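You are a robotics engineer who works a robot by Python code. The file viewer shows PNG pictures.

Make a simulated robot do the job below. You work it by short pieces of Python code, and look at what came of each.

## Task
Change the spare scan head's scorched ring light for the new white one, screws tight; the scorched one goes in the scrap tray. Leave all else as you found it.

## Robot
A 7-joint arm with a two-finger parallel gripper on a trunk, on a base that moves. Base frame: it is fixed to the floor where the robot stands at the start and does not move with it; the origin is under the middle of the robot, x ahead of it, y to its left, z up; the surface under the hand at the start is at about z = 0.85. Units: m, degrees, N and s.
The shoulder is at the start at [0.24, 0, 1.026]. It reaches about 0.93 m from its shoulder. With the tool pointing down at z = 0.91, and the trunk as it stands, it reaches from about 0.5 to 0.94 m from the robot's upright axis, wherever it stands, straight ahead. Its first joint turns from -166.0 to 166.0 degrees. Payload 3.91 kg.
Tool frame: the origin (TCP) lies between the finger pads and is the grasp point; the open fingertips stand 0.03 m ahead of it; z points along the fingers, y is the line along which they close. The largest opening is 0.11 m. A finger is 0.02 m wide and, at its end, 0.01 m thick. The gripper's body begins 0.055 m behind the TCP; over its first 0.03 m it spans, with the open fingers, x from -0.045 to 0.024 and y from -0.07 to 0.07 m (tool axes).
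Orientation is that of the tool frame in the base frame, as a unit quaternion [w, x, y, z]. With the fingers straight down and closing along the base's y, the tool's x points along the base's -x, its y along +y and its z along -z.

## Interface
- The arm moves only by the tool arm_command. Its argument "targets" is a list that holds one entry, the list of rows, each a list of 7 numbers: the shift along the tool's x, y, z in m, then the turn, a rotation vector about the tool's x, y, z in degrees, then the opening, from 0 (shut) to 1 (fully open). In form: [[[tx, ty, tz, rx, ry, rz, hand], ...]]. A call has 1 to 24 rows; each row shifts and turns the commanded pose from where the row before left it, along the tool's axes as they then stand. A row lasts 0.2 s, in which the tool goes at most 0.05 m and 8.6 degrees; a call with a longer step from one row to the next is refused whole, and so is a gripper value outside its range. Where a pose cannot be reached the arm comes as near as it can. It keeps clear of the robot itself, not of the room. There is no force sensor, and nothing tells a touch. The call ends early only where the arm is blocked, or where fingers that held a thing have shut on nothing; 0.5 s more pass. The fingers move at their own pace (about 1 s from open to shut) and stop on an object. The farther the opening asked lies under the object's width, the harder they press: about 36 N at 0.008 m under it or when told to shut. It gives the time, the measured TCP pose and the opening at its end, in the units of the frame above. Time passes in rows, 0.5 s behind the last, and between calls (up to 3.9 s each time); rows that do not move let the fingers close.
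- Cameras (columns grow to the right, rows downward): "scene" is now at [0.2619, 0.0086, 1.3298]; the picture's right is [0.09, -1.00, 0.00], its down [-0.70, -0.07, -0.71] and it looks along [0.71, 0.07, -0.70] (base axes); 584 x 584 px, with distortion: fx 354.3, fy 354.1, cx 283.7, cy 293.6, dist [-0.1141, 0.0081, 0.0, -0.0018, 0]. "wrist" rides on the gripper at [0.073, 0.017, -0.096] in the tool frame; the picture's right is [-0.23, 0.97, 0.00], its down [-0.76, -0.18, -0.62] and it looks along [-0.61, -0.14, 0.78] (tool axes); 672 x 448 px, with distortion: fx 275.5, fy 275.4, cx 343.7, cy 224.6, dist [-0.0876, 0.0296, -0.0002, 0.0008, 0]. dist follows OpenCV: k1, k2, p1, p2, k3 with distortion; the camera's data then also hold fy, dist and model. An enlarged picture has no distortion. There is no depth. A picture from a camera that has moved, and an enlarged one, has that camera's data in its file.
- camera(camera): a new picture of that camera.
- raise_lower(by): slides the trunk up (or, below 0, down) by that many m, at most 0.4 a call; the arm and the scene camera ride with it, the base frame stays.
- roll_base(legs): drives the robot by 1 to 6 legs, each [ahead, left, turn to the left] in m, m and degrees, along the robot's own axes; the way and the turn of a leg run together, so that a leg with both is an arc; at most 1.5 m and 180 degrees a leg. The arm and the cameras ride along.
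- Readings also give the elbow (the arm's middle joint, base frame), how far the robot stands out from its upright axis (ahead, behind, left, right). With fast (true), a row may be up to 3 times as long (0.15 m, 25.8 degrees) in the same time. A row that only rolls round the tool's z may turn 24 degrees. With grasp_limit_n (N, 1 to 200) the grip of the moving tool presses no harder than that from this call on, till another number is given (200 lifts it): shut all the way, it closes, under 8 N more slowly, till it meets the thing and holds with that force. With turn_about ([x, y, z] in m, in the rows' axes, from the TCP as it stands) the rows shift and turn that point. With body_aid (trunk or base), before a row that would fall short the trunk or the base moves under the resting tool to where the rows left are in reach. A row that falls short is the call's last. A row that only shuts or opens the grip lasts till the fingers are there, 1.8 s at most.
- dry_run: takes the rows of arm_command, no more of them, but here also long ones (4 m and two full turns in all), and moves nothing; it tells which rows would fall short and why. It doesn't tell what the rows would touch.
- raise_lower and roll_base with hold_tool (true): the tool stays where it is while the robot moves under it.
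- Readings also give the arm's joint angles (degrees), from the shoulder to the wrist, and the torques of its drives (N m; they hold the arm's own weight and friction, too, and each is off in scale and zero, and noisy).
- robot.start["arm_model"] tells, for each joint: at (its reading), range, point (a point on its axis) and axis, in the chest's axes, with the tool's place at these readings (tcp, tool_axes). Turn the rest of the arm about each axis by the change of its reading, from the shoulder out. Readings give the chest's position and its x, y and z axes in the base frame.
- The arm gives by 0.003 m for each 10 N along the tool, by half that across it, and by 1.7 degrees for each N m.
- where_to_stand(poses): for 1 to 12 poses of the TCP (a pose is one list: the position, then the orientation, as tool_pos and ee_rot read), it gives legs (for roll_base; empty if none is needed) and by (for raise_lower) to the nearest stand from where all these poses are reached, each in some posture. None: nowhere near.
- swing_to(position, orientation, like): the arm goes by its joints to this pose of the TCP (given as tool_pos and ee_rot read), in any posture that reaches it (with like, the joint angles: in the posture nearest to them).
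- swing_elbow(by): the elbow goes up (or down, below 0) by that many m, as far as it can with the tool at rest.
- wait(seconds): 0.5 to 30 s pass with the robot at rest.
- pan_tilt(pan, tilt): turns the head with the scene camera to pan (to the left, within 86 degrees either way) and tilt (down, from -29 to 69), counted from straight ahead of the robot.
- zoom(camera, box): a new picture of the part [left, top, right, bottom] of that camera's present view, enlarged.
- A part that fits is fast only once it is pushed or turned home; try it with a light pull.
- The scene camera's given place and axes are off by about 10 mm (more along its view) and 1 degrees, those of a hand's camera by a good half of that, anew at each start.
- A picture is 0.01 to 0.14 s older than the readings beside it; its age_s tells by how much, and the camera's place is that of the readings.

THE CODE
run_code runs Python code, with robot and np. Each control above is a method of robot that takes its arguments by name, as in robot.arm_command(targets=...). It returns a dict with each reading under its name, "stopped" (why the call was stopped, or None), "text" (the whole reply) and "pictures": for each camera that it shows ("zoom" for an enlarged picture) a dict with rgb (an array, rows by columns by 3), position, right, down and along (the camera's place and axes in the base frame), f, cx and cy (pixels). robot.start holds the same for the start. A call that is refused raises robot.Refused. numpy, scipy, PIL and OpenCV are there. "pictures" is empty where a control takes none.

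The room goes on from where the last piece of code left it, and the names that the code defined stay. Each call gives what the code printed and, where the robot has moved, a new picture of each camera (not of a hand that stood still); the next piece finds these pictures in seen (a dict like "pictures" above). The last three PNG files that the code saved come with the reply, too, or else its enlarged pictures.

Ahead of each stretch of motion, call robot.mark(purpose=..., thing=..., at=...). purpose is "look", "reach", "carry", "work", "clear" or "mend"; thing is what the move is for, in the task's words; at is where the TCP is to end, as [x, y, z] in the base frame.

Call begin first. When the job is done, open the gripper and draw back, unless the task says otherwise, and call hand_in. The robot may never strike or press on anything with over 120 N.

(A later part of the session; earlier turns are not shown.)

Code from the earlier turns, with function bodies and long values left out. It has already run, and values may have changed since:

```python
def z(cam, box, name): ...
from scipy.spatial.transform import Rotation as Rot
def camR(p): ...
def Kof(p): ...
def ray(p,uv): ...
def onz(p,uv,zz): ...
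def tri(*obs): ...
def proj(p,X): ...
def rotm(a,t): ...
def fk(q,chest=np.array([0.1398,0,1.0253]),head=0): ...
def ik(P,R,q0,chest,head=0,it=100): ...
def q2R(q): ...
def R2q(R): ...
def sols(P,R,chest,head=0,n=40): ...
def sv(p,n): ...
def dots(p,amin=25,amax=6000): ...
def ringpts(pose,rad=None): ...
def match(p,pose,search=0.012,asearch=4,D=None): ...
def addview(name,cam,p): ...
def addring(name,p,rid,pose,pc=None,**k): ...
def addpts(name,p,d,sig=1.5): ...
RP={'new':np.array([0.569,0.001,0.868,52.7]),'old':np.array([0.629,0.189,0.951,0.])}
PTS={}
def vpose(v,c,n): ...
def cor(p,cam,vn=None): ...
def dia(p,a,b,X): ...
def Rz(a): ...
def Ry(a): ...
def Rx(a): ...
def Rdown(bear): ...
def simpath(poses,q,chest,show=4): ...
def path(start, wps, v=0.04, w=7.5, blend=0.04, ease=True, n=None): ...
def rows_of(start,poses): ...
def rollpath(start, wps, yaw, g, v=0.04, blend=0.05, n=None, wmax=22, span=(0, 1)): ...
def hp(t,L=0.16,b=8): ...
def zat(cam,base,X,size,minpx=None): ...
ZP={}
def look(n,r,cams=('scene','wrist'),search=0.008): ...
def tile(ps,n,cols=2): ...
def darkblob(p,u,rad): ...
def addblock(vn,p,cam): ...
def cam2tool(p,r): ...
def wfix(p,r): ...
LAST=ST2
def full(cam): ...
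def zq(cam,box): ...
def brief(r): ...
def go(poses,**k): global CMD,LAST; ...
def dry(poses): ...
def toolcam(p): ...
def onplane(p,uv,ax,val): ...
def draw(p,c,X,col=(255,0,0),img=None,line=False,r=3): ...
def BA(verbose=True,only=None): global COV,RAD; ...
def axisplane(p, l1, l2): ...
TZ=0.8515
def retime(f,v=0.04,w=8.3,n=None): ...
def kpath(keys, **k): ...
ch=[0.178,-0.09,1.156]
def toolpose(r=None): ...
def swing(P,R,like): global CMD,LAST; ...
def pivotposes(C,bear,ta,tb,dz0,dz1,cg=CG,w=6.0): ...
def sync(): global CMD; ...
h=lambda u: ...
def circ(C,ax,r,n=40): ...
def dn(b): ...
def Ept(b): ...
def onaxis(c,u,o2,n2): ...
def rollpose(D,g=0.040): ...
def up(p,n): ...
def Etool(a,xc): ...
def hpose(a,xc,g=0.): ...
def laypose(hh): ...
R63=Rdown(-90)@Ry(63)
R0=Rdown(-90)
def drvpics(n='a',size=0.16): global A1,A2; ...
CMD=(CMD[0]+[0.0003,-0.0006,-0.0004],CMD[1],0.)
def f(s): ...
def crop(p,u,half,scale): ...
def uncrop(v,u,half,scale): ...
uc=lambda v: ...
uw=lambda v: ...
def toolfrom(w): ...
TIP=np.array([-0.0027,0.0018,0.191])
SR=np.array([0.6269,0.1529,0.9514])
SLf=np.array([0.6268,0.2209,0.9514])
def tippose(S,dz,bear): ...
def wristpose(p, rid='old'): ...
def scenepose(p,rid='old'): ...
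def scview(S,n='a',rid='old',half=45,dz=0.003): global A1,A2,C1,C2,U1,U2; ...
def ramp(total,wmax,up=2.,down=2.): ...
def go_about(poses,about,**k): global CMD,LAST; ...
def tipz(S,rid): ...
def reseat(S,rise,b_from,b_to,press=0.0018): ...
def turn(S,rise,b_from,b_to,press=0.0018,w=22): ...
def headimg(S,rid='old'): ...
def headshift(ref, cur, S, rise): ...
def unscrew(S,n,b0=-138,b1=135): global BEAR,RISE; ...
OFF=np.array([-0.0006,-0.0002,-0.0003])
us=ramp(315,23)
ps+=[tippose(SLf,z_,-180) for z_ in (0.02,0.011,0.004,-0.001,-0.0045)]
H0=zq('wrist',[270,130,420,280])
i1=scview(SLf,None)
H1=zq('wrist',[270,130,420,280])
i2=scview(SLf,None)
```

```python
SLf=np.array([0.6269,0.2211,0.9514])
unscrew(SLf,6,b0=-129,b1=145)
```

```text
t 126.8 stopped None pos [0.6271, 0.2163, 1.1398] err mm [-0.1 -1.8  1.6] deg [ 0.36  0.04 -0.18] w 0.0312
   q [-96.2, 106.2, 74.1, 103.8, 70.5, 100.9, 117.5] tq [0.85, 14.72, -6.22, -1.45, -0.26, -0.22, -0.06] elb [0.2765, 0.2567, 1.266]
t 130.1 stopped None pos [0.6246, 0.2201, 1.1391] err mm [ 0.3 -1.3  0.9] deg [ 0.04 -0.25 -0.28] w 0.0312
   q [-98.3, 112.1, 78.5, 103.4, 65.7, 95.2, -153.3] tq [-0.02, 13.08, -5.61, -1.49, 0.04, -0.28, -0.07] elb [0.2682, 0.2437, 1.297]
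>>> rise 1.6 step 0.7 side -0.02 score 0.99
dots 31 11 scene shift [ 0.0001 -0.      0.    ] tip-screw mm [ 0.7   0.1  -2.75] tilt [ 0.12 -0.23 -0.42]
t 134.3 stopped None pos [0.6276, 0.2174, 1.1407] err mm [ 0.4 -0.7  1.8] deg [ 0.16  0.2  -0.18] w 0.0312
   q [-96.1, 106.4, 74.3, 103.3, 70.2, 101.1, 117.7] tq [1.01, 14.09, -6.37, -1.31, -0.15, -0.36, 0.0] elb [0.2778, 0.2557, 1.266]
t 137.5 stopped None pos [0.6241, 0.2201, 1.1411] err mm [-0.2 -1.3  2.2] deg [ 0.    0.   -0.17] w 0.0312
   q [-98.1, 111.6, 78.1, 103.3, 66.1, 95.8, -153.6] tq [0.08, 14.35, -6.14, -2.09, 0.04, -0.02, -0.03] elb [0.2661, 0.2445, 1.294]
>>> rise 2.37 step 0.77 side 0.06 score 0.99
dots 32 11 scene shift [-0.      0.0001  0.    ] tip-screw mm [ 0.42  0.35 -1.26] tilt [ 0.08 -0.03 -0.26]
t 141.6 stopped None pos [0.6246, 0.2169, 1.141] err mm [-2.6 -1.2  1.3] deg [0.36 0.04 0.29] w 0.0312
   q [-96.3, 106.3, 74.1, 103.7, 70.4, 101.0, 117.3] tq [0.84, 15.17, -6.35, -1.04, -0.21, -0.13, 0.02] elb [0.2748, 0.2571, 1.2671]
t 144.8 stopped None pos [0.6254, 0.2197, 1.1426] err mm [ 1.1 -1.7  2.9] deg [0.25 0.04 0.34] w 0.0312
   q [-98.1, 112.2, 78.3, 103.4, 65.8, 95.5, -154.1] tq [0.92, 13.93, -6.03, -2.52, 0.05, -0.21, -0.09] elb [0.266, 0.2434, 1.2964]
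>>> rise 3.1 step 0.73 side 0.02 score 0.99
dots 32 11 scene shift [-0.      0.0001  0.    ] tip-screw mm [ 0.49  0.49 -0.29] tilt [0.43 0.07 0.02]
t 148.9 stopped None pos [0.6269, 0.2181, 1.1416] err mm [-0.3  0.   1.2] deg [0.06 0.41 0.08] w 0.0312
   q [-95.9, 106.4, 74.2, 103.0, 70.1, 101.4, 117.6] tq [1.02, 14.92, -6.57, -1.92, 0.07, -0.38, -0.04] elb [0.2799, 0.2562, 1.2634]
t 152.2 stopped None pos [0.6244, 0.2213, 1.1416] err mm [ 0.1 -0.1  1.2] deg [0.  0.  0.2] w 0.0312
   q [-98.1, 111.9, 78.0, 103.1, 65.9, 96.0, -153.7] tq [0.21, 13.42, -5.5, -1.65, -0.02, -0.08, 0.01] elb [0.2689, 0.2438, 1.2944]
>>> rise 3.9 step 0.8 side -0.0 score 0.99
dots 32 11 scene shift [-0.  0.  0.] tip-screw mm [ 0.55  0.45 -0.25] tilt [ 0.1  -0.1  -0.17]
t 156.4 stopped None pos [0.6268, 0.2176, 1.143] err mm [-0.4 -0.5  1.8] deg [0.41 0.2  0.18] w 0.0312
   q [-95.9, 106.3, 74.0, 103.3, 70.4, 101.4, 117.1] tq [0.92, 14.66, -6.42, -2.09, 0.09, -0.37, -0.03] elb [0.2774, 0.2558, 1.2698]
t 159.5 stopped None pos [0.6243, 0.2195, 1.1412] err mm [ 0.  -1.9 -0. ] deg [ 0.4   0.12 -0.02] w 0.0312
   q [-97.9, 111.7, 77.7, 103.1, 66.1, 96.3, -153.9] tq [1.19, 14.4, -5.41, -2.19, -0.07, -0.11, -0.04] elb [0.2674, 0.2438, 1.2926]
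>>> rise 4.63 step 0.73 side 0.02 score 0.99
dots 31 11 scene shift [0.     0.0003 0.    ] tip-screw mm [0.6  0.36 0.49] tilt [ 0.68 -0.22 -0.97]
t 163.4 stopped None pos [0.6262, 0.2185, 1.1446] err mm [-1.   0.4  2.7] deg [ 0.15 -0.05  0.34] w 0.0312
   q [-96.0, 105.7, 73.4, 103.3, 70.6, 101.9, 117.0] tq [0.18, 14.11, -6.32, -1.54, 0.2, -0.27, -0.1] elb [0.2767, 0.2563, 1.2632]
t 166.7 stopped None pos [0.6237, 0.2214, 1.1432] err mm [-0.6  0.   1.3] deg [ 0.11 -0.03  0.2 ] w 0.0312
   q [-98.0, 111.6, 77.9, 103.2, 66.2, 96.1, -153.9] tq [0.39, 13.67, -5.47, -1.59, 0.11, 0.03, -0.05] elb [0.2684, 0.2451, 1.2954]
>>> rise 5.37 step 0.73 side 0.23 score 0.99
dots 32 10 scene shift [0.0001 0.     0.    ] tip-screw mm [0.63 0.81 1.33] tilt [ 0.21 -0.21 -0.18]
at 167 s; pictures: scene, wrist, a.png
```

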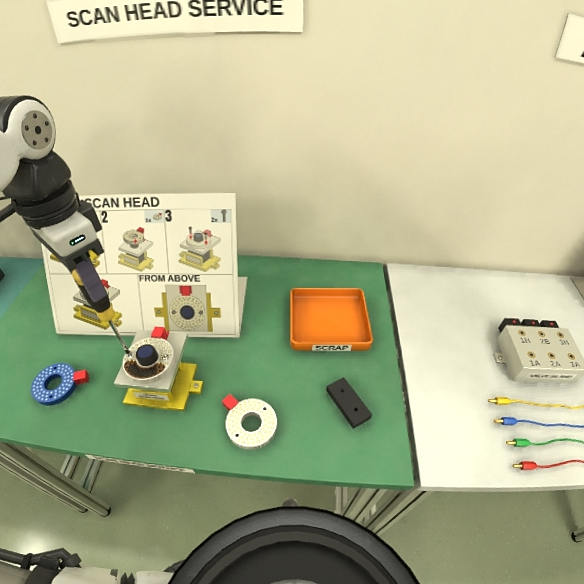

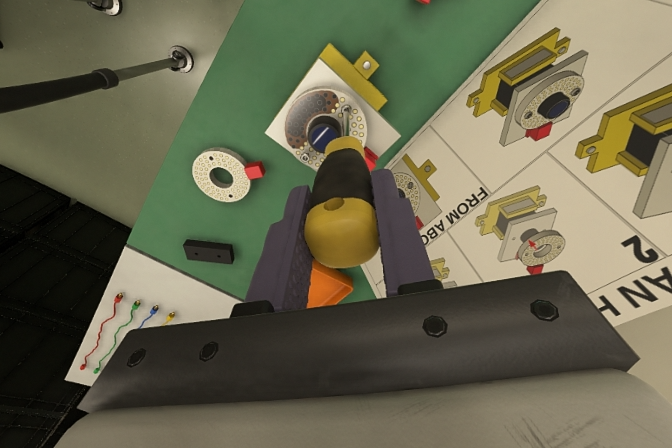

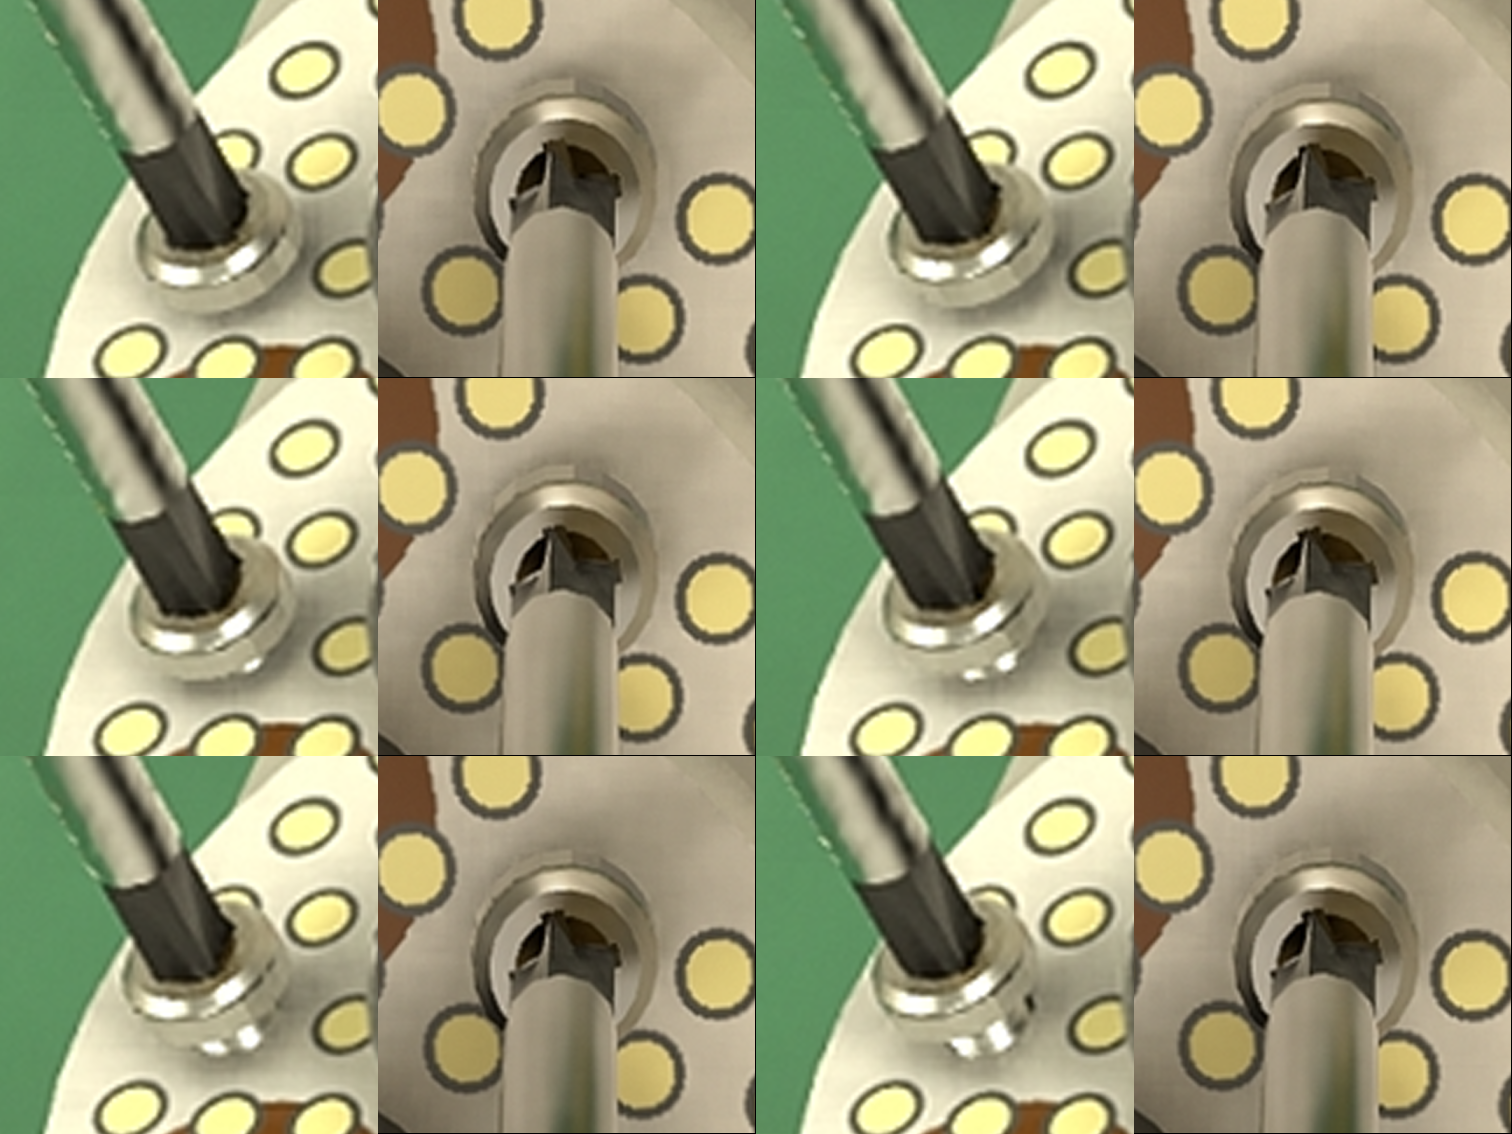

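```python
PV=np.array([-0.0015,0,0.015]);Lp=np.linalg.norm(TIP-PV)
TL=np.array([0.525,-0.381,TZ+0.002]);Pc=TL+[0,0,0.012]-R63@TIP
P0=CMD[0].copy()
ps=[(P0+[0,0,0.006],CMD[1],0.),(P0+[0,0,0.018],CMD[1],0.),(P0+[0,0,0.03],CMD[1],0.)]
ps+=kpath([[0,*ps[-1][0],145,0,0],[0.1,P0[0],P0[1]-0.02,P0[2]+0.04,125,0,0],[0.62,0.62,-0.10,1.13,-45,5,0],[0.85,0.56,-0.19,1.03,-85,40,0],[1,*Pc,-90,63,0]],v=0.045,w=15)
print(len(ps))
for p in ps: print((p[0]+p[1]@TIP).round(3),end=' ')
def laypose(hh):
    X=TL+np.array([0.0018,np.sqrt(Lp**2-hh**2),hh]);return (X-R63@PV,R63,0.)
h0=(Pc+R63@PV-TL)[2]-0.012
ps2=[(Pc+[0,0,-0.005],R63,0.),(Pc+[0,0,-0.012],R63,0.)]+[laypose(h0+(0.0155-h0)*u) for u in ramp(h0-0.0155,0.009,up=1,down=3)]
simpath([p[:2] for p in ps+ps2],LAST['joint angles'],ch,4);print(ps2[-1][0]);dry(ps)
```

```text
23
[0.628 0.221 0.957] [0.628 0.221 0.969] [0.628 0.221 0.981] [0.627 0.216 0.985] [0.627 0.203 0.991] [0.627 0.183 0.99 ] [0.626 0.161 0.989] [0.626 0.137 0.986] [0.625 0.112 0.983] [0.625 0.087 0.98 ] [0.625 0.06  0.976] [0.626 0.032 0.972] [0.627 0.004 0.966] [ 0.628 -0.027  0.961] [ 0.629 -0.058  0.954] [ 0.629 -0.092  0.945] [ 0.628 -0.13   0.933] [ 0.622 -0.181  0.915] [ 0.604 -0.239  0.898] [ 0.577 -0.296  0.885] [ 0.551 -0.342  0.875] [ 0.532 -0.371  0.868] [ 0.525 -0.381  0.866] 0 [ -98.  112.   78.  103.   66.   97. -154.] 0.0 [[0.267, 0.243, 1.297], [0.624, 0.221, 1.353]]
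4 [ -96.  112.   73.  102.   64.  101. -138.] 0.0 [[0.275, 0.241, 1.302], [0.624, 0.204, 1.387]]
8 [-90. 106.  65. 113.  66. 106. -97.] 0.0 [[0.309, 0.253, 1.268], [0.623, 0.112, 1.379]]
12 [-78.  99.  60. 123.  67. 108. -59.] 0.0 [[0.382, 0.248, 1.233], [0.615, 0.004, 1.362]]
16 [-61.  91.  60. 130.  71. 105. -21.] 0.0 [[0.476, 0.211, 1.182], [0.603, -0.095, 1.327]]
20 [-80.  46.  79. 147.  86.  88.  24.] 0.0042 [[0.359, 0.163, 0.91], [0.546, -0.046, 1.138]]
24 [-110.   34.  109.  145.   89.   85.   46.] 0.0 [[0.245, 0.1, 0.85], [0.527, -0.029, 1.036]]
28 [-116.   37.  116.  142.   88.   83.   53.] 0.0 [[0.219, 0.106, 0.858], [0.527, -0.016, 1.003]]
32 [-119.   39.  121.  139.   89.   81.   59.] 0.0 [[0.203, 0.109, 0.863], [0.527, -0.011, 0.973]]
33 [-119.   39.  121.  139.   89.   81.   60.] 0.0 [[0.202, 0.109, 0.863], [0.527, -0.01, 0.97]]
[ 0.5268 -0.193   0.8771]
would fall short: row 21, 22 (row 21: joint 4 at its end (1 is at the shoulder); short by 0.022 m and 6.0 degrees; another posture of the arm reaches the last pose; with body_aid the robot looks for a place from which the rows are in reach)
at 167 s; pictures: scene, wrist
```

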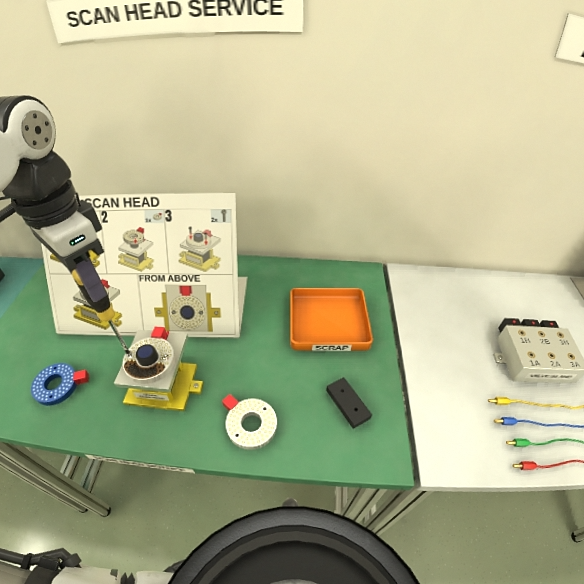

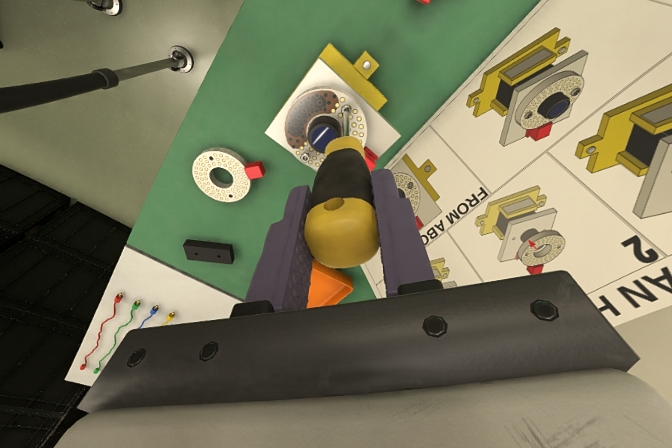

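```python
ps=[(P0+[0,0,0.006],CMD[1],0.),(P0+[0,0,0.018],CMD[1],0.),(P0+[0,0,0.03],CMD[1],0.)]
ps+=kpath([[0,*ps[-1][0],145,0,0],[0.12,P0[0]+0.003,P0[1]-0.03,P0[2]+0.038,125,0,0],[0.45,0.66,0.04,1.15,40,0,0],[1,0.67,-0.16,1.08,-80,6,0]],v=0.045,w=14)
print(len(ps))
for p in ps: print((p[0]+p[1]@TIP).round(3),end=' ')
ps1=kpath([[0,0.67,-0.16,1.08,-80,6,0],[0.6,0.60,-0.2,1.02,-88,42,0],[1,*Pc,-90,63,0]],v=0.035,w=8)
for p in ps1: print((p[0]+p[1]@TIP).round(3),end=' ')
print()
simpath([p[:2] for p in ps+ps1+ps2],LAST['joint angles'],ch,4);print(len(ps1+ps2))
dry((ps+ps1+ps2)[::2])
```

```text
21
[0.628 0.221 0.957] [0.628 0.221 0.969] [0.628 0.221 0.981] [0.628 0.213 0.985] [0.63  0.196 0.989] [0.633 0.173 0.988] [0.638 0.148 0.984] [0.644 0.123 0.979] [0.65  0.097 0.974] [0.655 0.072 0.968] [0.658 0.048 0.962] [0.66  0.024 0.956] [0.661 0.001 0.949] [ 0.664 -0.022  0.942] [ 0.667 -0.045  0.935] [ 0.669 -0.069  0.927] [ 0.672 -0.094  0.919] [ 0.674 -0.12   0.911] [ 0.674 -0.146  0.902] [ 0.672 -0.167  0.894] [ 0.671 -0.177  0.89 ] [ 0.669 -0.19   0.888] [ 0.663 -0.215  0.885] [ 0.652 -0.246  0.881] [ 0.638 -0.275  0.879] [ 0.621 -0.303  0.877] [ 0.601 -0.327  0.876] [ 0.579 -0.349  0.874] [ 0.554 -0.366  0.871] [ 0.535 -0.377  0.867] [ 0.525 -0.381  0.866] 
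0 [ -98.  112.   78.  103.   66.   97. -154.] 0.0 [[0.267, 0.243, 1.297], [0.624, 0.221, 1.353]]
4 [ -96.  112.   73.  102.   64.  101. -141.] 0.0 [[0.277, 0.241, 1.303], [0.626, 0.197, 1.385]]
8 [ -86.  107.   68.  110.   66.  104. -104.] 0.0 [[0.333, 0.248, 1.272], [0.649, 0.1, 1.37]]
12 [-74. 101.  66. 117.  69. 105. -67.] 0.0 [[0.408, 0.237, 1.237], [0.662, 0.003, 1.345]]
16 [-61.  95.  67. 121.  75. 105. -27.] 0.0 [[0.48, 0.207, 1.198], [0.661, -0.084, 1.315]]
20 [-51.  88.  68. 122.  79. 103.   8.] 0.0 [[0.528, 0.171, 1.159], [0.666, -0.139, 1.284]]
24 [-60.  72.  68. 132.  81.  91.  14.] 0.0 [[0.48, 0.193, 1.058], [0.625, -0.091, 1.229]]
28 [-88.  43.  89. 144.  86.  82.  34.] 0.0 [[0.323, 0.152, 0.891], [0.553, -0.039, 1.094]]
32 [-107.   39.  109.  145.   87.   80.   46.] 0.0 [[0.247, 0.126, 0.867], [0.527, -0.029, 1.036]]
36 [-113.   41.  115.  142.   87.   78.   54.] 0.0 [[0.222, 0.128, 0.873], [0.527, -0.016, 1.003]]
40 [-116.   42.  120.  139.   87.   77.   59.] 0.0 [[0.207, 0.129, 0.877], [0.527, -0.011, 0.973]]
41 [-116.   42.  120.  139.   87.   77.   60.] 0.0 [[0.206, 0.129, 0.877], [0.527, -0.01, 0.97]]
21
every row is in reach
at 167 s; pictures: scene, wrist
```

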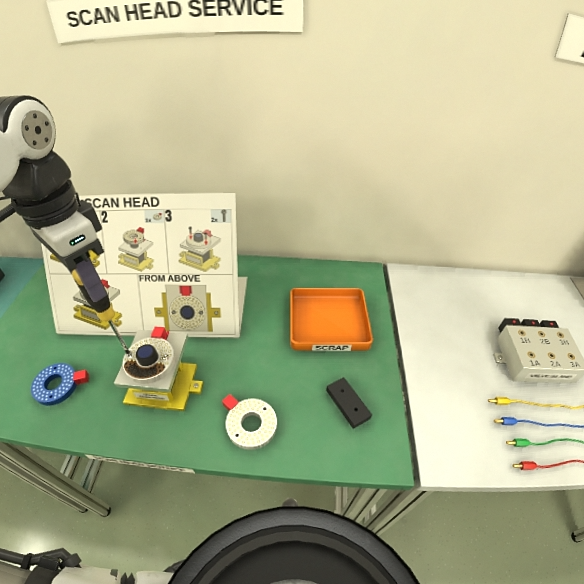

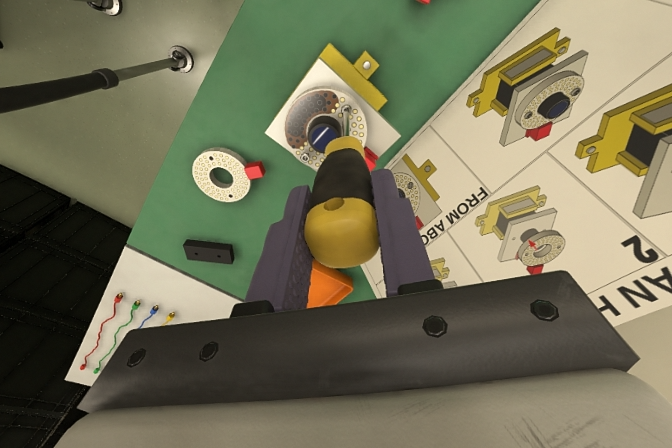

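```python
robot.mark(purpose='carry',thing='screwdriver (lay it aside)',at=ps2[-1][0].tolist())
r=go(ps,fast=True)
simpath([p[:2] for p in ps1+ps2],LAST['joint angles'],ch,4)
qt,e=ik(Pc+[0,0,0.01],R63,[-90,82,115,144,68,38,58],np.array(ch));q0=np.array(LAST['joint angles']);print(qt,e)
for u in np.linspace(0,1,8):
    P,R,pts,_=fk(q0+(qt-q0)*u,np.array(ch));print(P.round(3),(P+R@TIP).round(3),pts[3].round(3))
```

```text
t 171.4 stopped None pos [0.6723, -0.1605, 1.0785] err mm [ 2.3 -0.5 -1.5] deg [-0.19  0.03  0.15] w 0.0312
   q [-53.5, 94.3, 71.6, 121.8, 75.4, 97.1, 9.1] tq [-0.22, 14.27, -7.98, -1.26, 0.05, -0.22, -0.06] elb [0.5176, 0.1766, 1.1923]
0 [-54.  93.  71. 123.  76.  96.  10.] 0.0 [[0.514, 0.183, 1.184], [0.662, -0.133, 1.28]]
4 [-66.  72.  73. 136.  80.  81.  19.] 0.0 [[0.449, 0.212, 1.055], [0.611, -0.076, 1.202]]
8 [-97.  47. 101. 146.  83.  73.  41.] 0.0 [[0.282, 0.173, 0.907], [0.536, -0.032, 1.063]]
12 [-105.   47.  110.  144.   84.   71.   49.] 0.0 [[0.246, 0.165, 0.901], [0.527, -0.025, 1.027]]
16 [-109.   48.  116.  141.   84.   71.   56.] 0.0 [[0.225, 0.163, 0.903], [0.527, -0.014, 0.995]]
20 [-111.   48.  120.  139.   85.   70.   60.] 0.0 [[0.215, 0.161, 0.903], [0.527, -0.01, 0.97]]
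[-89.1717  81.005  109.363  146.6263  63.6794  37.8689  55.6266] 1.1742540967404151e-07
[ 0.67  -0.161  1.08 ] [ 0.672 -0.179  0.89 ] [0.518 0.178 1.194]
[ 0.653 -0.16   1.042] [ 0.643 -0.198  0.855] [0.495 0.199 1.179]
[ 0.631 -0.162  1.009] [ 0.612 -0.222  0.829] [0.469 0.217 1.164]
[ 0.607 -0.167  0.984] [ 0.582 -0.252  0.815] [0.441 0.233 1.149]
[ 0.583 -0.176  0.967] [ 0.556 -0.285  0.813] [0.412 0.245 1.133]
[ 0.561 -0.187  0.958] [ 0.536 -0.319  0.823] [0.381 0.255 1.118]
[ 0.542 -0.2    0.958] [ 0.526 -0.353  0.844] [0.349 0.261 1.103]
[ 0.527 -0.212  0.965] [ 0.525 -0.381  0.876] [0.316 0.263 1.088]
at 171 s; pictures: scene, wrist
```

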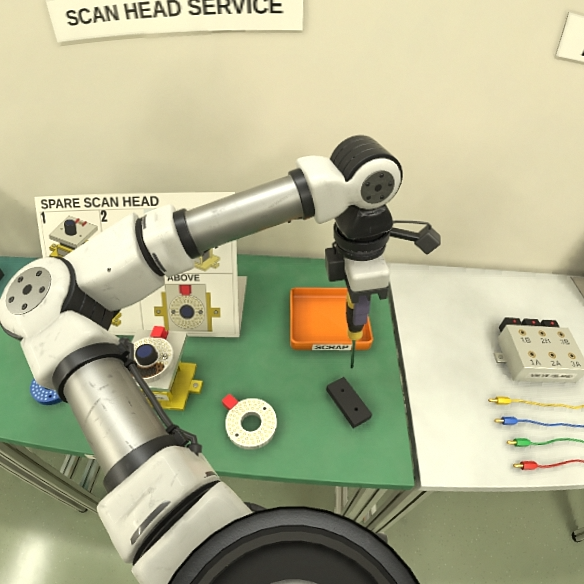

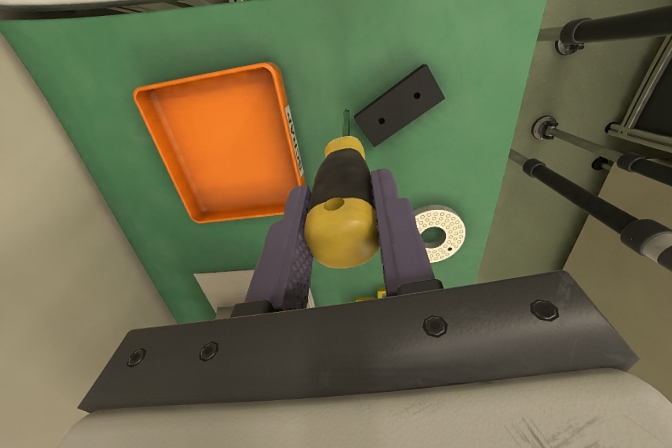

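```python
t_=robot.dry_run(targets=[rows_of(CMD,ps1+ps2)])['text'];print(t_)
if 'every row' in t_:
    r=go(ps1+ps2)
    b=full('scene');A1=zat('scene',b,[0.525,-0.265,0.87],0.25);A2=zq('wrist',[140,10,555,290])
    tile([A1,A2],'a')
```

```text
every row is in reach
t 175.8 stopped None pos [0.5284, -0.1938, 0.8764] err mm [ 1.6 -0.8 -0.7] deg [-1.05 -0.15  0.38] w 0.0312
   q [-111.0, 48.5, 120.0, 138.2, 83.7, 68.5, 61.2] tq [1.18, 7.49, -3.32, 5.61, 0.11, 0.03, -0.06] elb [0.2166, 0.1624, 0.9032]
at 176 s; pictures: scene, wrist, a.png
```

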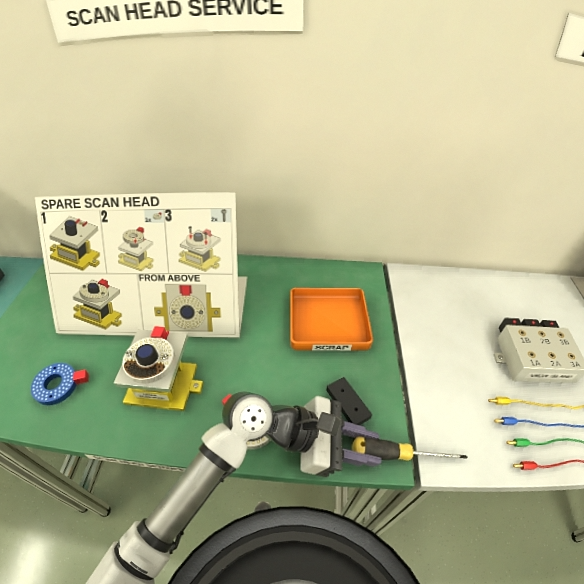

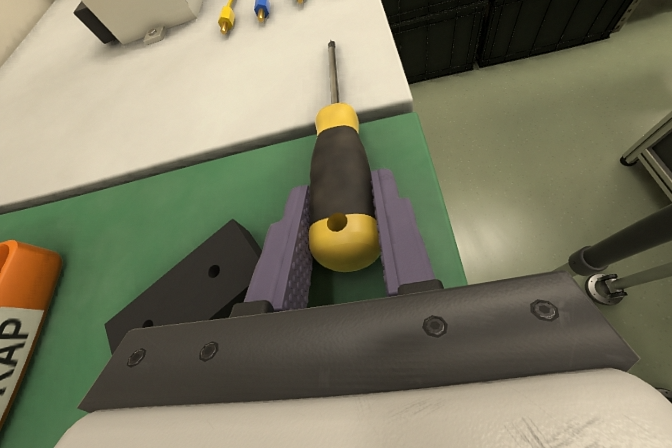

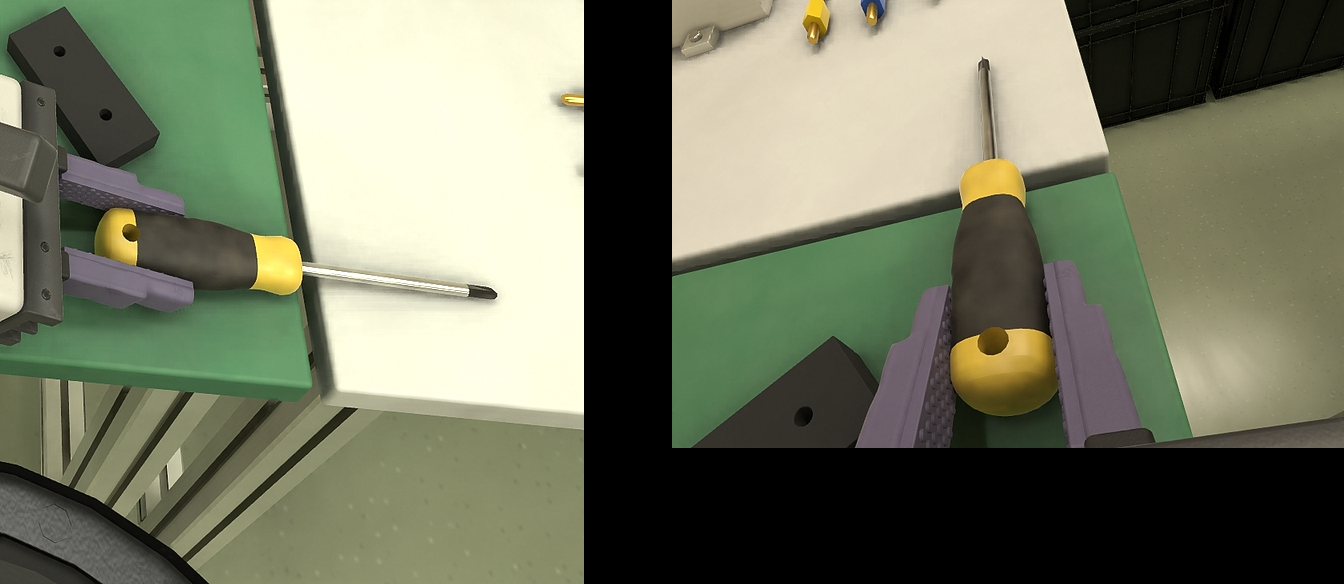

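```python
P0=CMD[0].copy();LAY=P0.copy()
Hs=np.array([0.6271,0.1532,1.012])-OFF
ps=[(P0+[0,0,-0.0015],R63,0.),(P0+[0,0,-0.0015],R63,0.046)]
ps+=kpath([[0,*ps[-1][0],-90,63,0.046],[0.12,P0[0]+0.002,P0[1]+0.003,P0[2]+0.04,-90,60,0.046],[0.42,0.61,-0.13,0.99,-90,28,0.04],[0.78,0.627,0.06,1.03,-90,3,0.028],[1,*Hs,-90,0,0.026]],v=0.04)
simpath([p[:2] for p in ps],LAST['joint angles'],ch,3);print(len(ps))
t_=robot.dry_run(targets=[rows_of(CMD,ps)])['text'];print(t_)
if 'every row' in t_:
    robot.mark(purpose='clear',thing='screwdriver',at=(P0+[0,0,0.04]).tolist())
    go(ps[:2])
    robot.mark(purpose='reach',thing='right screw',at=[0.627,0.153,0.98])
    r=go(ps[2:]+[ps[-1]])
    look(8,LAST,cams=('wrist',),search=0.004);sv(ZP['W8old'],'a')
```

```text
0 [-110.   49.  120.  138.   84.   69.   61.] 0.0 [[0.216, 0.164, 0.906], [0.527, -0.01, 0.969]]
3 [-104.   50.  109.  143.   84.   73.   50.] 0.0 [[0.244, 0.177, 0.914], [0.53, -0.013, 1.028]]
6 [-77.  64.  81. 138.  83.  86.  31.] 0.0 [[0.383, 0.22, 1.002], [0.598, -0.031, 1.148]]
9 [-77.  78.  74. 132.  80.  99.  35.] 0.0 [[0.39, 0.248, 1.093], [0.621, -0.001, 1.215]]
12 [-86.  83.  73. 125.  84. 106.  51.] 0.0 [[0.339, 0.265, 1.122], [0.627, 0.078, 1.235]]
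15 [-92.  82.  76. 118.  90. 106.  65.] 0.0 [[0.3, 0.269, 1.116], [0.628, 0.153, 1.217]]
16
every row is in reach
t 176.7 stopped None pos [0.5293, -0.1934, 0.8749] err mm [ 2.5 -0.4 -0.7] deg [-0.11 -0.06  0.51] w 0.046
   q [-110.5, 48.7, 119.9, 138.4, 84.6, 68.6, 60.4] tq [0.39, 6.47, -4.46, 6.54, -0.67, -0.52, -0.04] elb [0.2152, 0.1641, 0.9039]
t 179.9 stopped None pos [0.6275, 0.1553, 1.0129] err mm [-0.2  1.9  0.6] deg [-0.16 -0.    0.16] w 0.025
   q [-93.8, 90.3, 80.3, 118.1, 85.1, 98.4, 65.3] tq [0.07, 15.62, -7.96, -0.22, 0.14, -0.01, -0.04] elb [0.2893, 0.2697, 1.1625]
W8 old 18 of 18
at 180 s; pictures: scene, wrist, a.png
```

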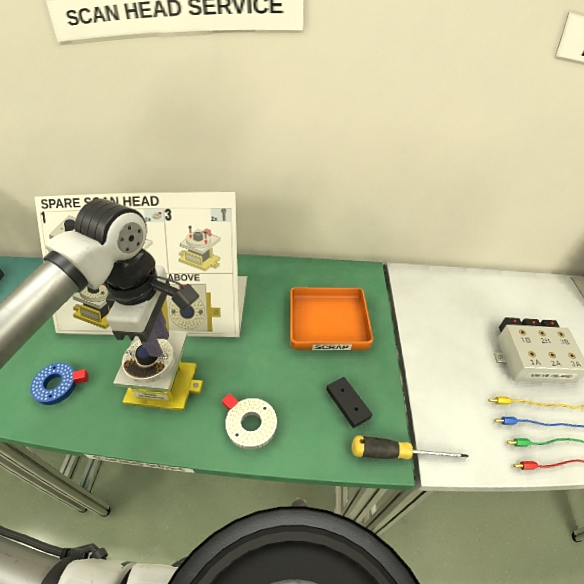

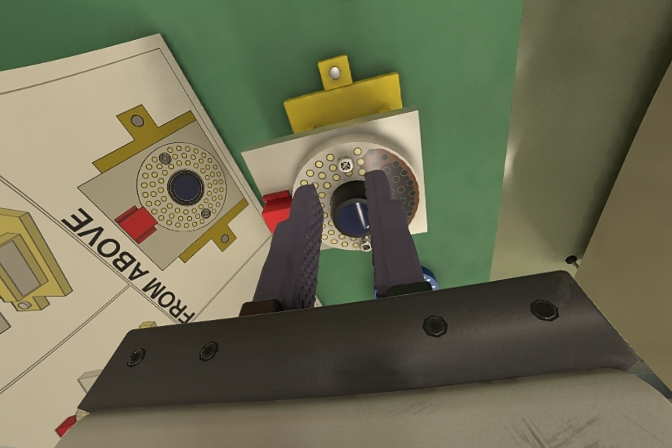

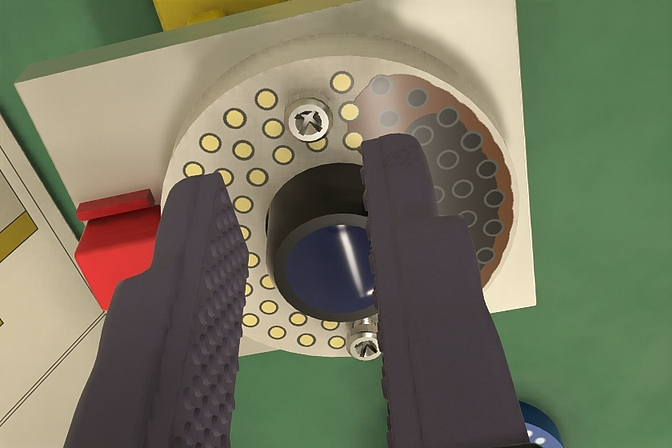

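```python
def handvis(rid='old',size=0.10):
    b=full('wrist');p=zat('wrist',b,RP[rid][:3],size);C,n=wristpose(p,rid);Pv,Rv=toolfrom(C)
    print('dots',n,'hand',Pv,'err mm',((Pv-CMD[0])*1e3).round(2),np.degrees(Rot.from_matrix(Rv@CMD[1].T).as_rotvec()).round(2));return p,C,Pv,Rv
p,C,Pv,Rv=handvis()
C8,n=wristpose(ZP['W8old']);X=onz(C8,(309,120),0.9566);print('screw top',X)
E=Pv-CMD[0]
Gs=np.array([X[0],X[1],0.9795])-E
robot.mark(purpose='reach',thing='right screw',at=(Gs+E).tolist())
ps=path(CMD,[(Gs+[0,0,0.018],R0,0.023),(Gs,R0,0.021)],v=0.01,blend=0.01)+[(Gs,R0,0.021),(Gs,R0,0.)]
r=go(ps,grasp_limit_n=16)
B1=zq('wrist',[290,150,402,225])
robot.mark(purpose='carry',thing='right screw',at=(Gs+[0,0,0.004]).tolist())
r=go([(Gs+[0,0,0.0015],R0,0.),(Gs+[0,0,0.0035],R0,0.)])
B2=zq('wrist',[290,150,402,225]);tile([B1,B2],'a');_=handvis()
```

```text
dots 18 hand [0.6282 0.1547 1.0124] err mm [0.53 1.28 0.06] [-0.13 -0.05  0.03]
screw top [0.6263 0.1518 0.9566]
t 182.5 stopped None pos [0.6264, 0.1498, 0.9784] err mm [ 0.6 -0.7 -1. ] deg [ 0.   -0.16 -0.  ] w 0.01
   q [-94.3, 88.1, 84.2, 119.6, 88.9, 95.9, 64.7] tq [-0.52, 14.83, -8.08, -0.56, 0.22, 0.39, -0.01] elb [0.2881, 0.2698, 1.1458]
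t 183.2 stopped None pos [0.6251, 0.1503, 0.9833] err mm [-0.7 -0.2  0.4] deg [ 0.16 -0.16  0.16] w 0.0099
   q [-94.4, 88.4, 83.7, 119.7, 88.4, 96.2, 64.5] tq [0.48, 15.52, -7.98, 0.3, 0.04, 0.07, -0.02] elb [0.2868, 0.2706, 1.1512]
dots 0 hand [0.6251 0.1503 0.9833] err mm [-0.68 -0.25  0.36] [ 0.16 -0.16  0.16]
at 183 s; pictures: scene, wrist, a.png
```

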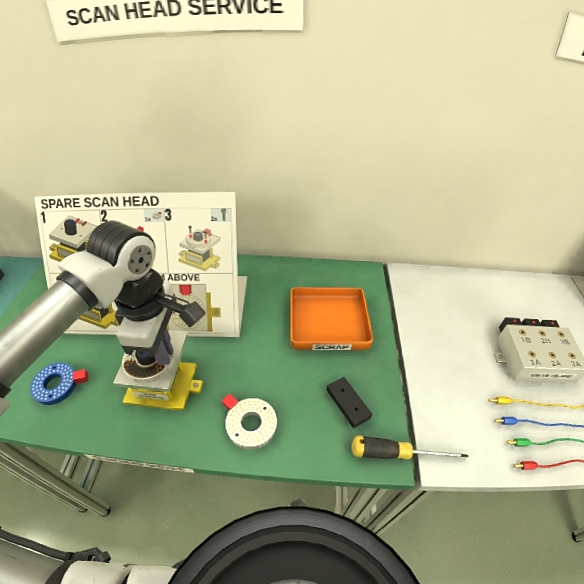

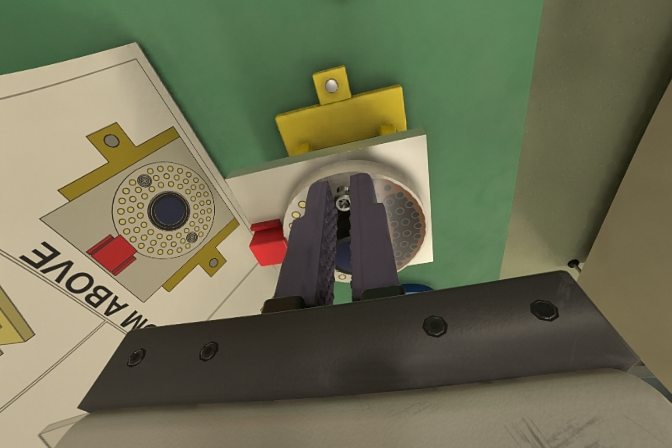

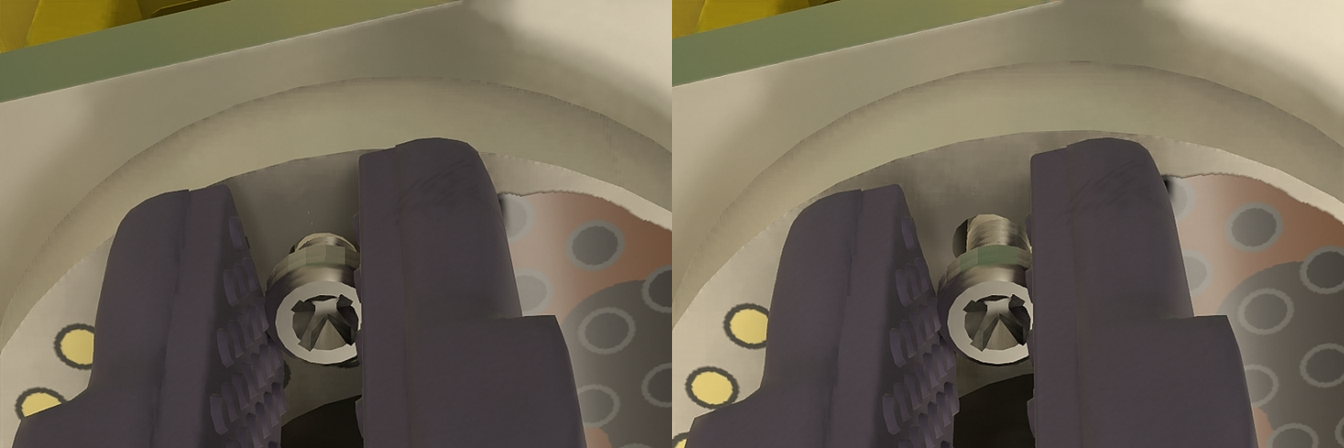

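```python
print('head in tool',[onplane(toolcam(B2),(321,322),2,z_) for z_ in (0.0225,0.024)])
print('hole in tool',onplane(toolcam(B2),(988-672,243),2,0.983-0.9474))
STIP=np.array([-0.002,0,0.047]);Rb=Rdown(-20)
Hb=PTS['b2']+[0,0,0.012]-Rb@STIP
P0=CMD[0].copy()
ps=[(P0+[0,0.0003,dz],R0,0.) for dz in (0.005,0.012,0.021,0.032)]
ps+=kpath([[0,*ps[-1][0],-90,0,0],[0.25,0.622,0.08,1.015,-75,0,0],[0.85,Hb[0]+0.002,Hb[1]+0.02,Hb[2]+0.025,-24,0,0],[1,*Hb,-20,0,0]],v=0.04)
robot.mark(purpose='carry',thing='right screw to the block',at=(Hb-[0,0,0.024]).tolist())
r=go(ps+[ps[-1]])
def screwpics(H,n='a'):
    global A1,A2,U1,U2
    P,R=toolpose();b=full('scene');A1=zat('scene',b,P+R@STIP,0.05);A2=zq('wrist',[290,145,402,220])
    U1=proj(cor(A1,'scene'),P+R@STIP)[0].round()
    print('crop centre',U1)
    tile([crop(A1,U1,75,4),A2],n)
screwpics(PTS['b2'])
```

```text
head in tool [array([-0.0024, -0.0003,  0.0225]), array([-0.0034, -0.0006,  0.024 ])]
hole in tool [-0.0023 -0.0009  0.0356]
t 186.6 stopped None pos [0.6048, -0.1896, 0.9247] err mm [ 2.5 -1.9 -2.6] deg [0.38 0.17 0.42] w 0.0099
   q [-49.9, 91.5, 95.3, 134.7, 92.5, 85.6, -65.1] tq [-0.25, 12.42, -6.82, 0.66, 0.19, -0.11, 0.01] elb [0.5403, 0.1629, 1.1621]
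crop centre [285. 284.]
at 187 s; pictures: scene, wrist, a.png
```

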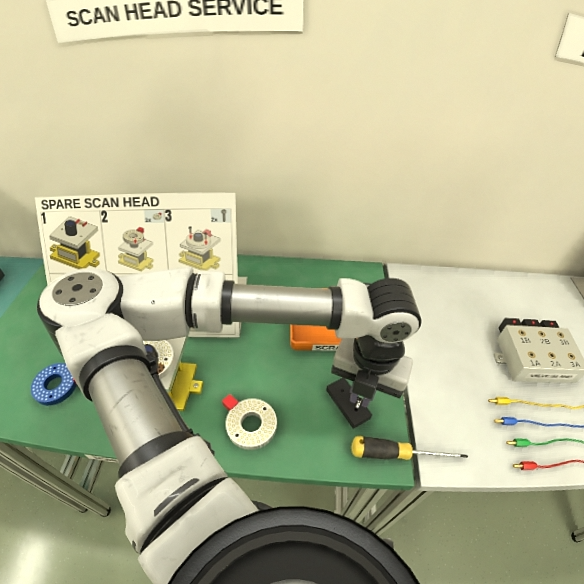

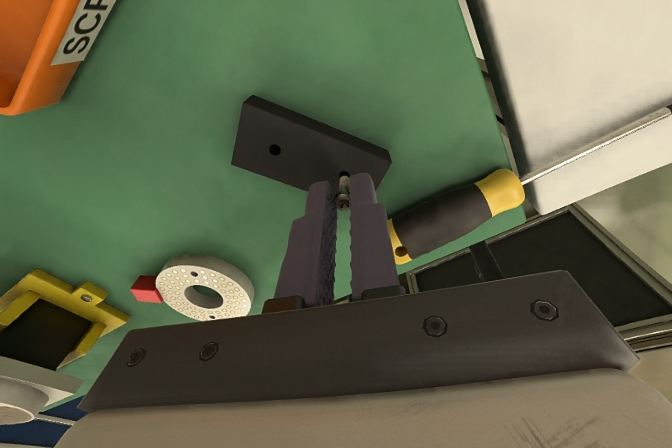

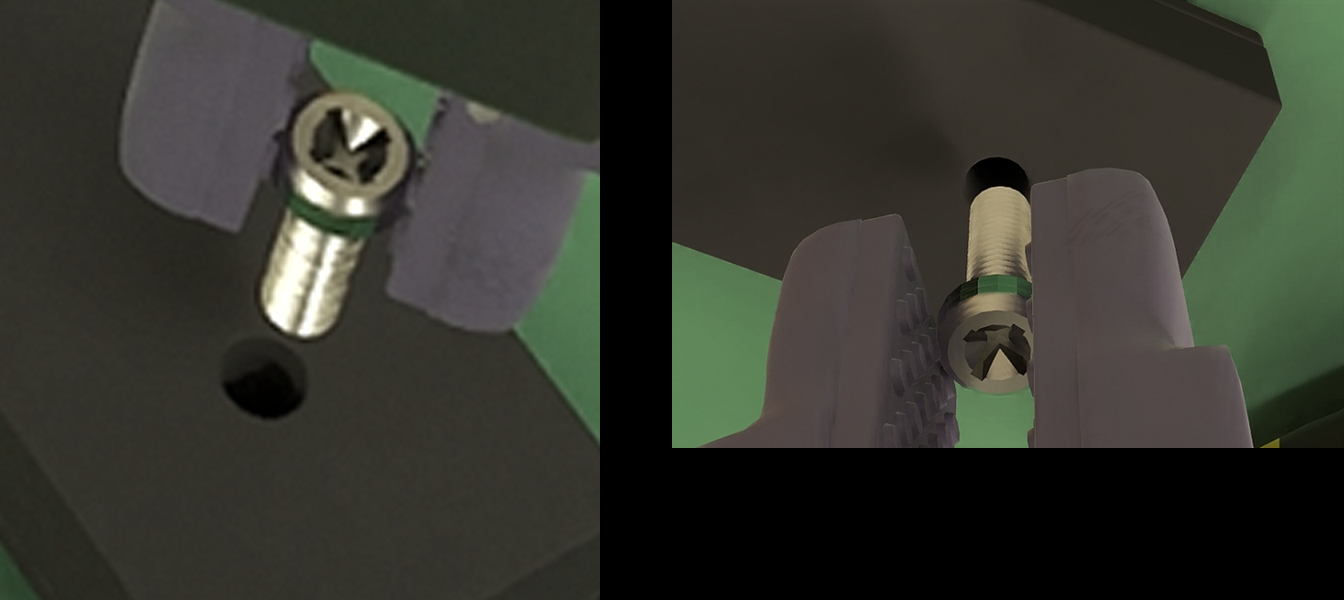

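```python
def anchor(c,u,X):
    o,d=ray(c,u);v=np.array(X)-o;c=dict(c);c['position']=o+(v-(v@d)*d);return c
def screwmeas(H,s_hole,s_head,s_tip,w_hole,w_head,w_tip):
    us=lambda v:uncrop(v,U1,75,4);uw=lambda v:(v[0]-672,v[1])
    c=anchor(cor(A1,'scene'),us(s_hole),H);w0=cor(A2,'wrist');w=anchor(w0,uw(w_hole),H);print('shifts',(c['position']-cor(A1,'scene')['position'])*1e3,(w['position']-w0['position'])*1e3)
    Hd,e1=tri((c,us(s_head)),(w,uw(w_head)));Tp,e2=tri((c,us(s_tip)),(w,uw(w_tip)));Pv,Rv=toolfrom(w)
    print('head',(Hd-H)*1e3,'tip',(Tp-H)*1e3,np.round(e1[0]*1e3,2),np.round(e2[0]*1e3,2),'tool',Rv.T@(Hd-Pv),Rv.T@(Tp-Pv));return Hd,Tp
Hd,Tp=screwmeas(PTS['b2'],(264,379),(350,141),(299,302),(997,184),(997,352),(1000,212))
```

```text
shifts [-0.1729 -0.1244 -0.0653] [-0.2797 -0.0077  0.1239]
head [ 2.2492 -1.7249 34.9678] tip [ 1.7098 -1.4876  9.7937] 0.18 0.09 tool [-0.0019 -0.0001  0.0216] [-0.0023  0.      0.0468]
at 187 s; pictures: none, as the robot has not moved
```

```python
def shift(d,n=3,hold=1,g=None,**k):
    P0,R_,g0=CMD;g=g0 if g is None else g;d=np.array(d,float)
    us=(np.arange(n)+1)/n;ul=np.minimum(1,us*1.6)
    ps=[(P0+np.r_[d[:2]*a,d[2]*u],R_,g) for u,a in zip(us,ul)]
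    return go(ps+[ps[-1]]*hold,**k)
d=PTS['b2']+[0,0,0.0012]-Tp
shift(d,3);screwpics(PTS['b2'])
```

```text
t 187.6 stopped None pos [0.6038, -0.1875, 0.9173] err mm [ 3.2 -1.2 -1.4] deg [0.15 0.21 0.19] w 0.0099
   q [-50.4, 91.0, 96.5, 135.1, 93.8, 84.9, -64.9] tq [0.09, 12.66, -6.5, 0.98, 0.19, -0.11, 0.04] elb [0.5366, 0.1607, 1.1567]
crop centre [284. 283.]
at 188 s; pictures: scene, wrist, a.png
```

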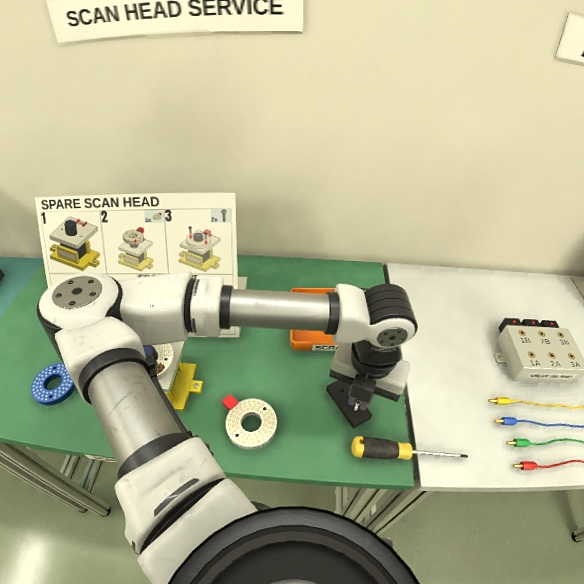

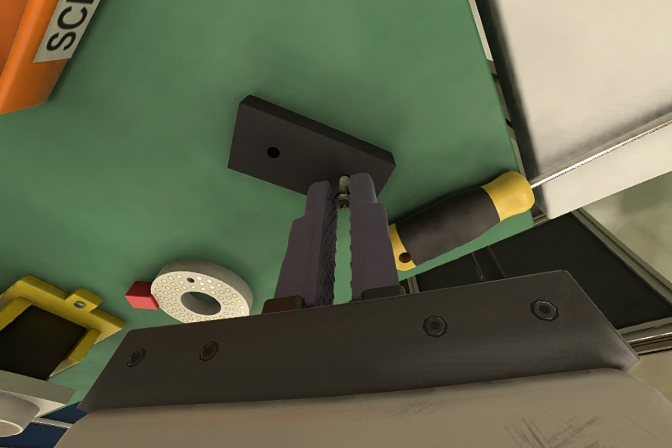

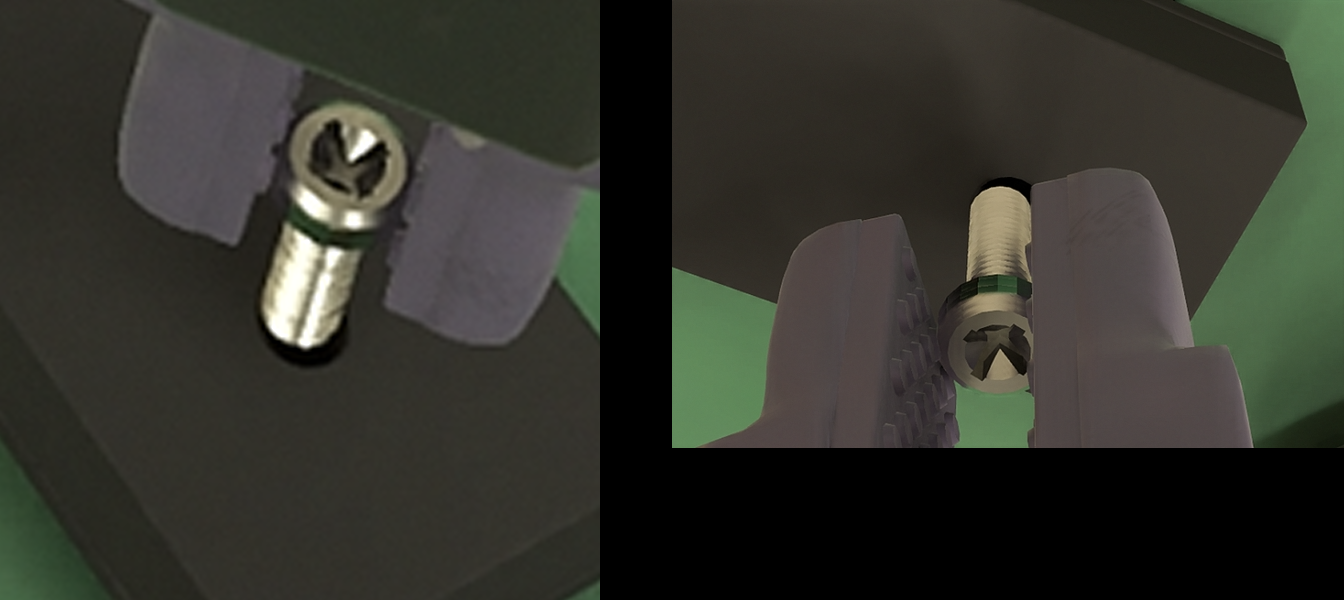

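```python
Hd,Tp=screwmeas(PTS['b2'],(303,328),(348,153),(299,311),(1005,205),(997,352),(1000,212))
d=PTS['b2']+[0,0,-0.0105]-Tp;P0=CMD[0].copy();Pi=P0+d
ps=[(P0+np.r_[d[:2],-0.001],Rb,0.),(P0+np.r_[d[:2],-0.004],Rb,0.),(P0+np.r_[d[:2],-0.008],Rb,0.),(Pi,Rb,0.),(Pi,Rb,0.),(Pi,Rb,0.022)]
r=go(ps);screwpics(PTS['b2'])
```

```text
shifts [ 0.0044  0.0355 -0.0039] [-0.2289 -0.2328  0.0348]
head [ 0.944   0.2881 26.8819] tip [0.4704 0.4224 1.7215] 0.16 0.12 tool [-0.0023 -0.0001  0.0222] [-0.0026 -0.0001  0.0473]
t 189.2 stopped None pos [0.604, -0.1877, 0.9062] err mm [ 3.8 -1.  -0.3] deg [0.15 0.21 0.08] w 0.022
   q [-50.3, 90.3, 98.4, 134.8, 95.6, 84.1, -65.0] tq [0.42, 13.63, -6.61, 1.3, 0.13, -0.09, -0.08] elb [0.5366, 0.1659, 1.1523]
crop centre [283. 284.]
at 189 s; pictures: scene, wrist, a.png
```

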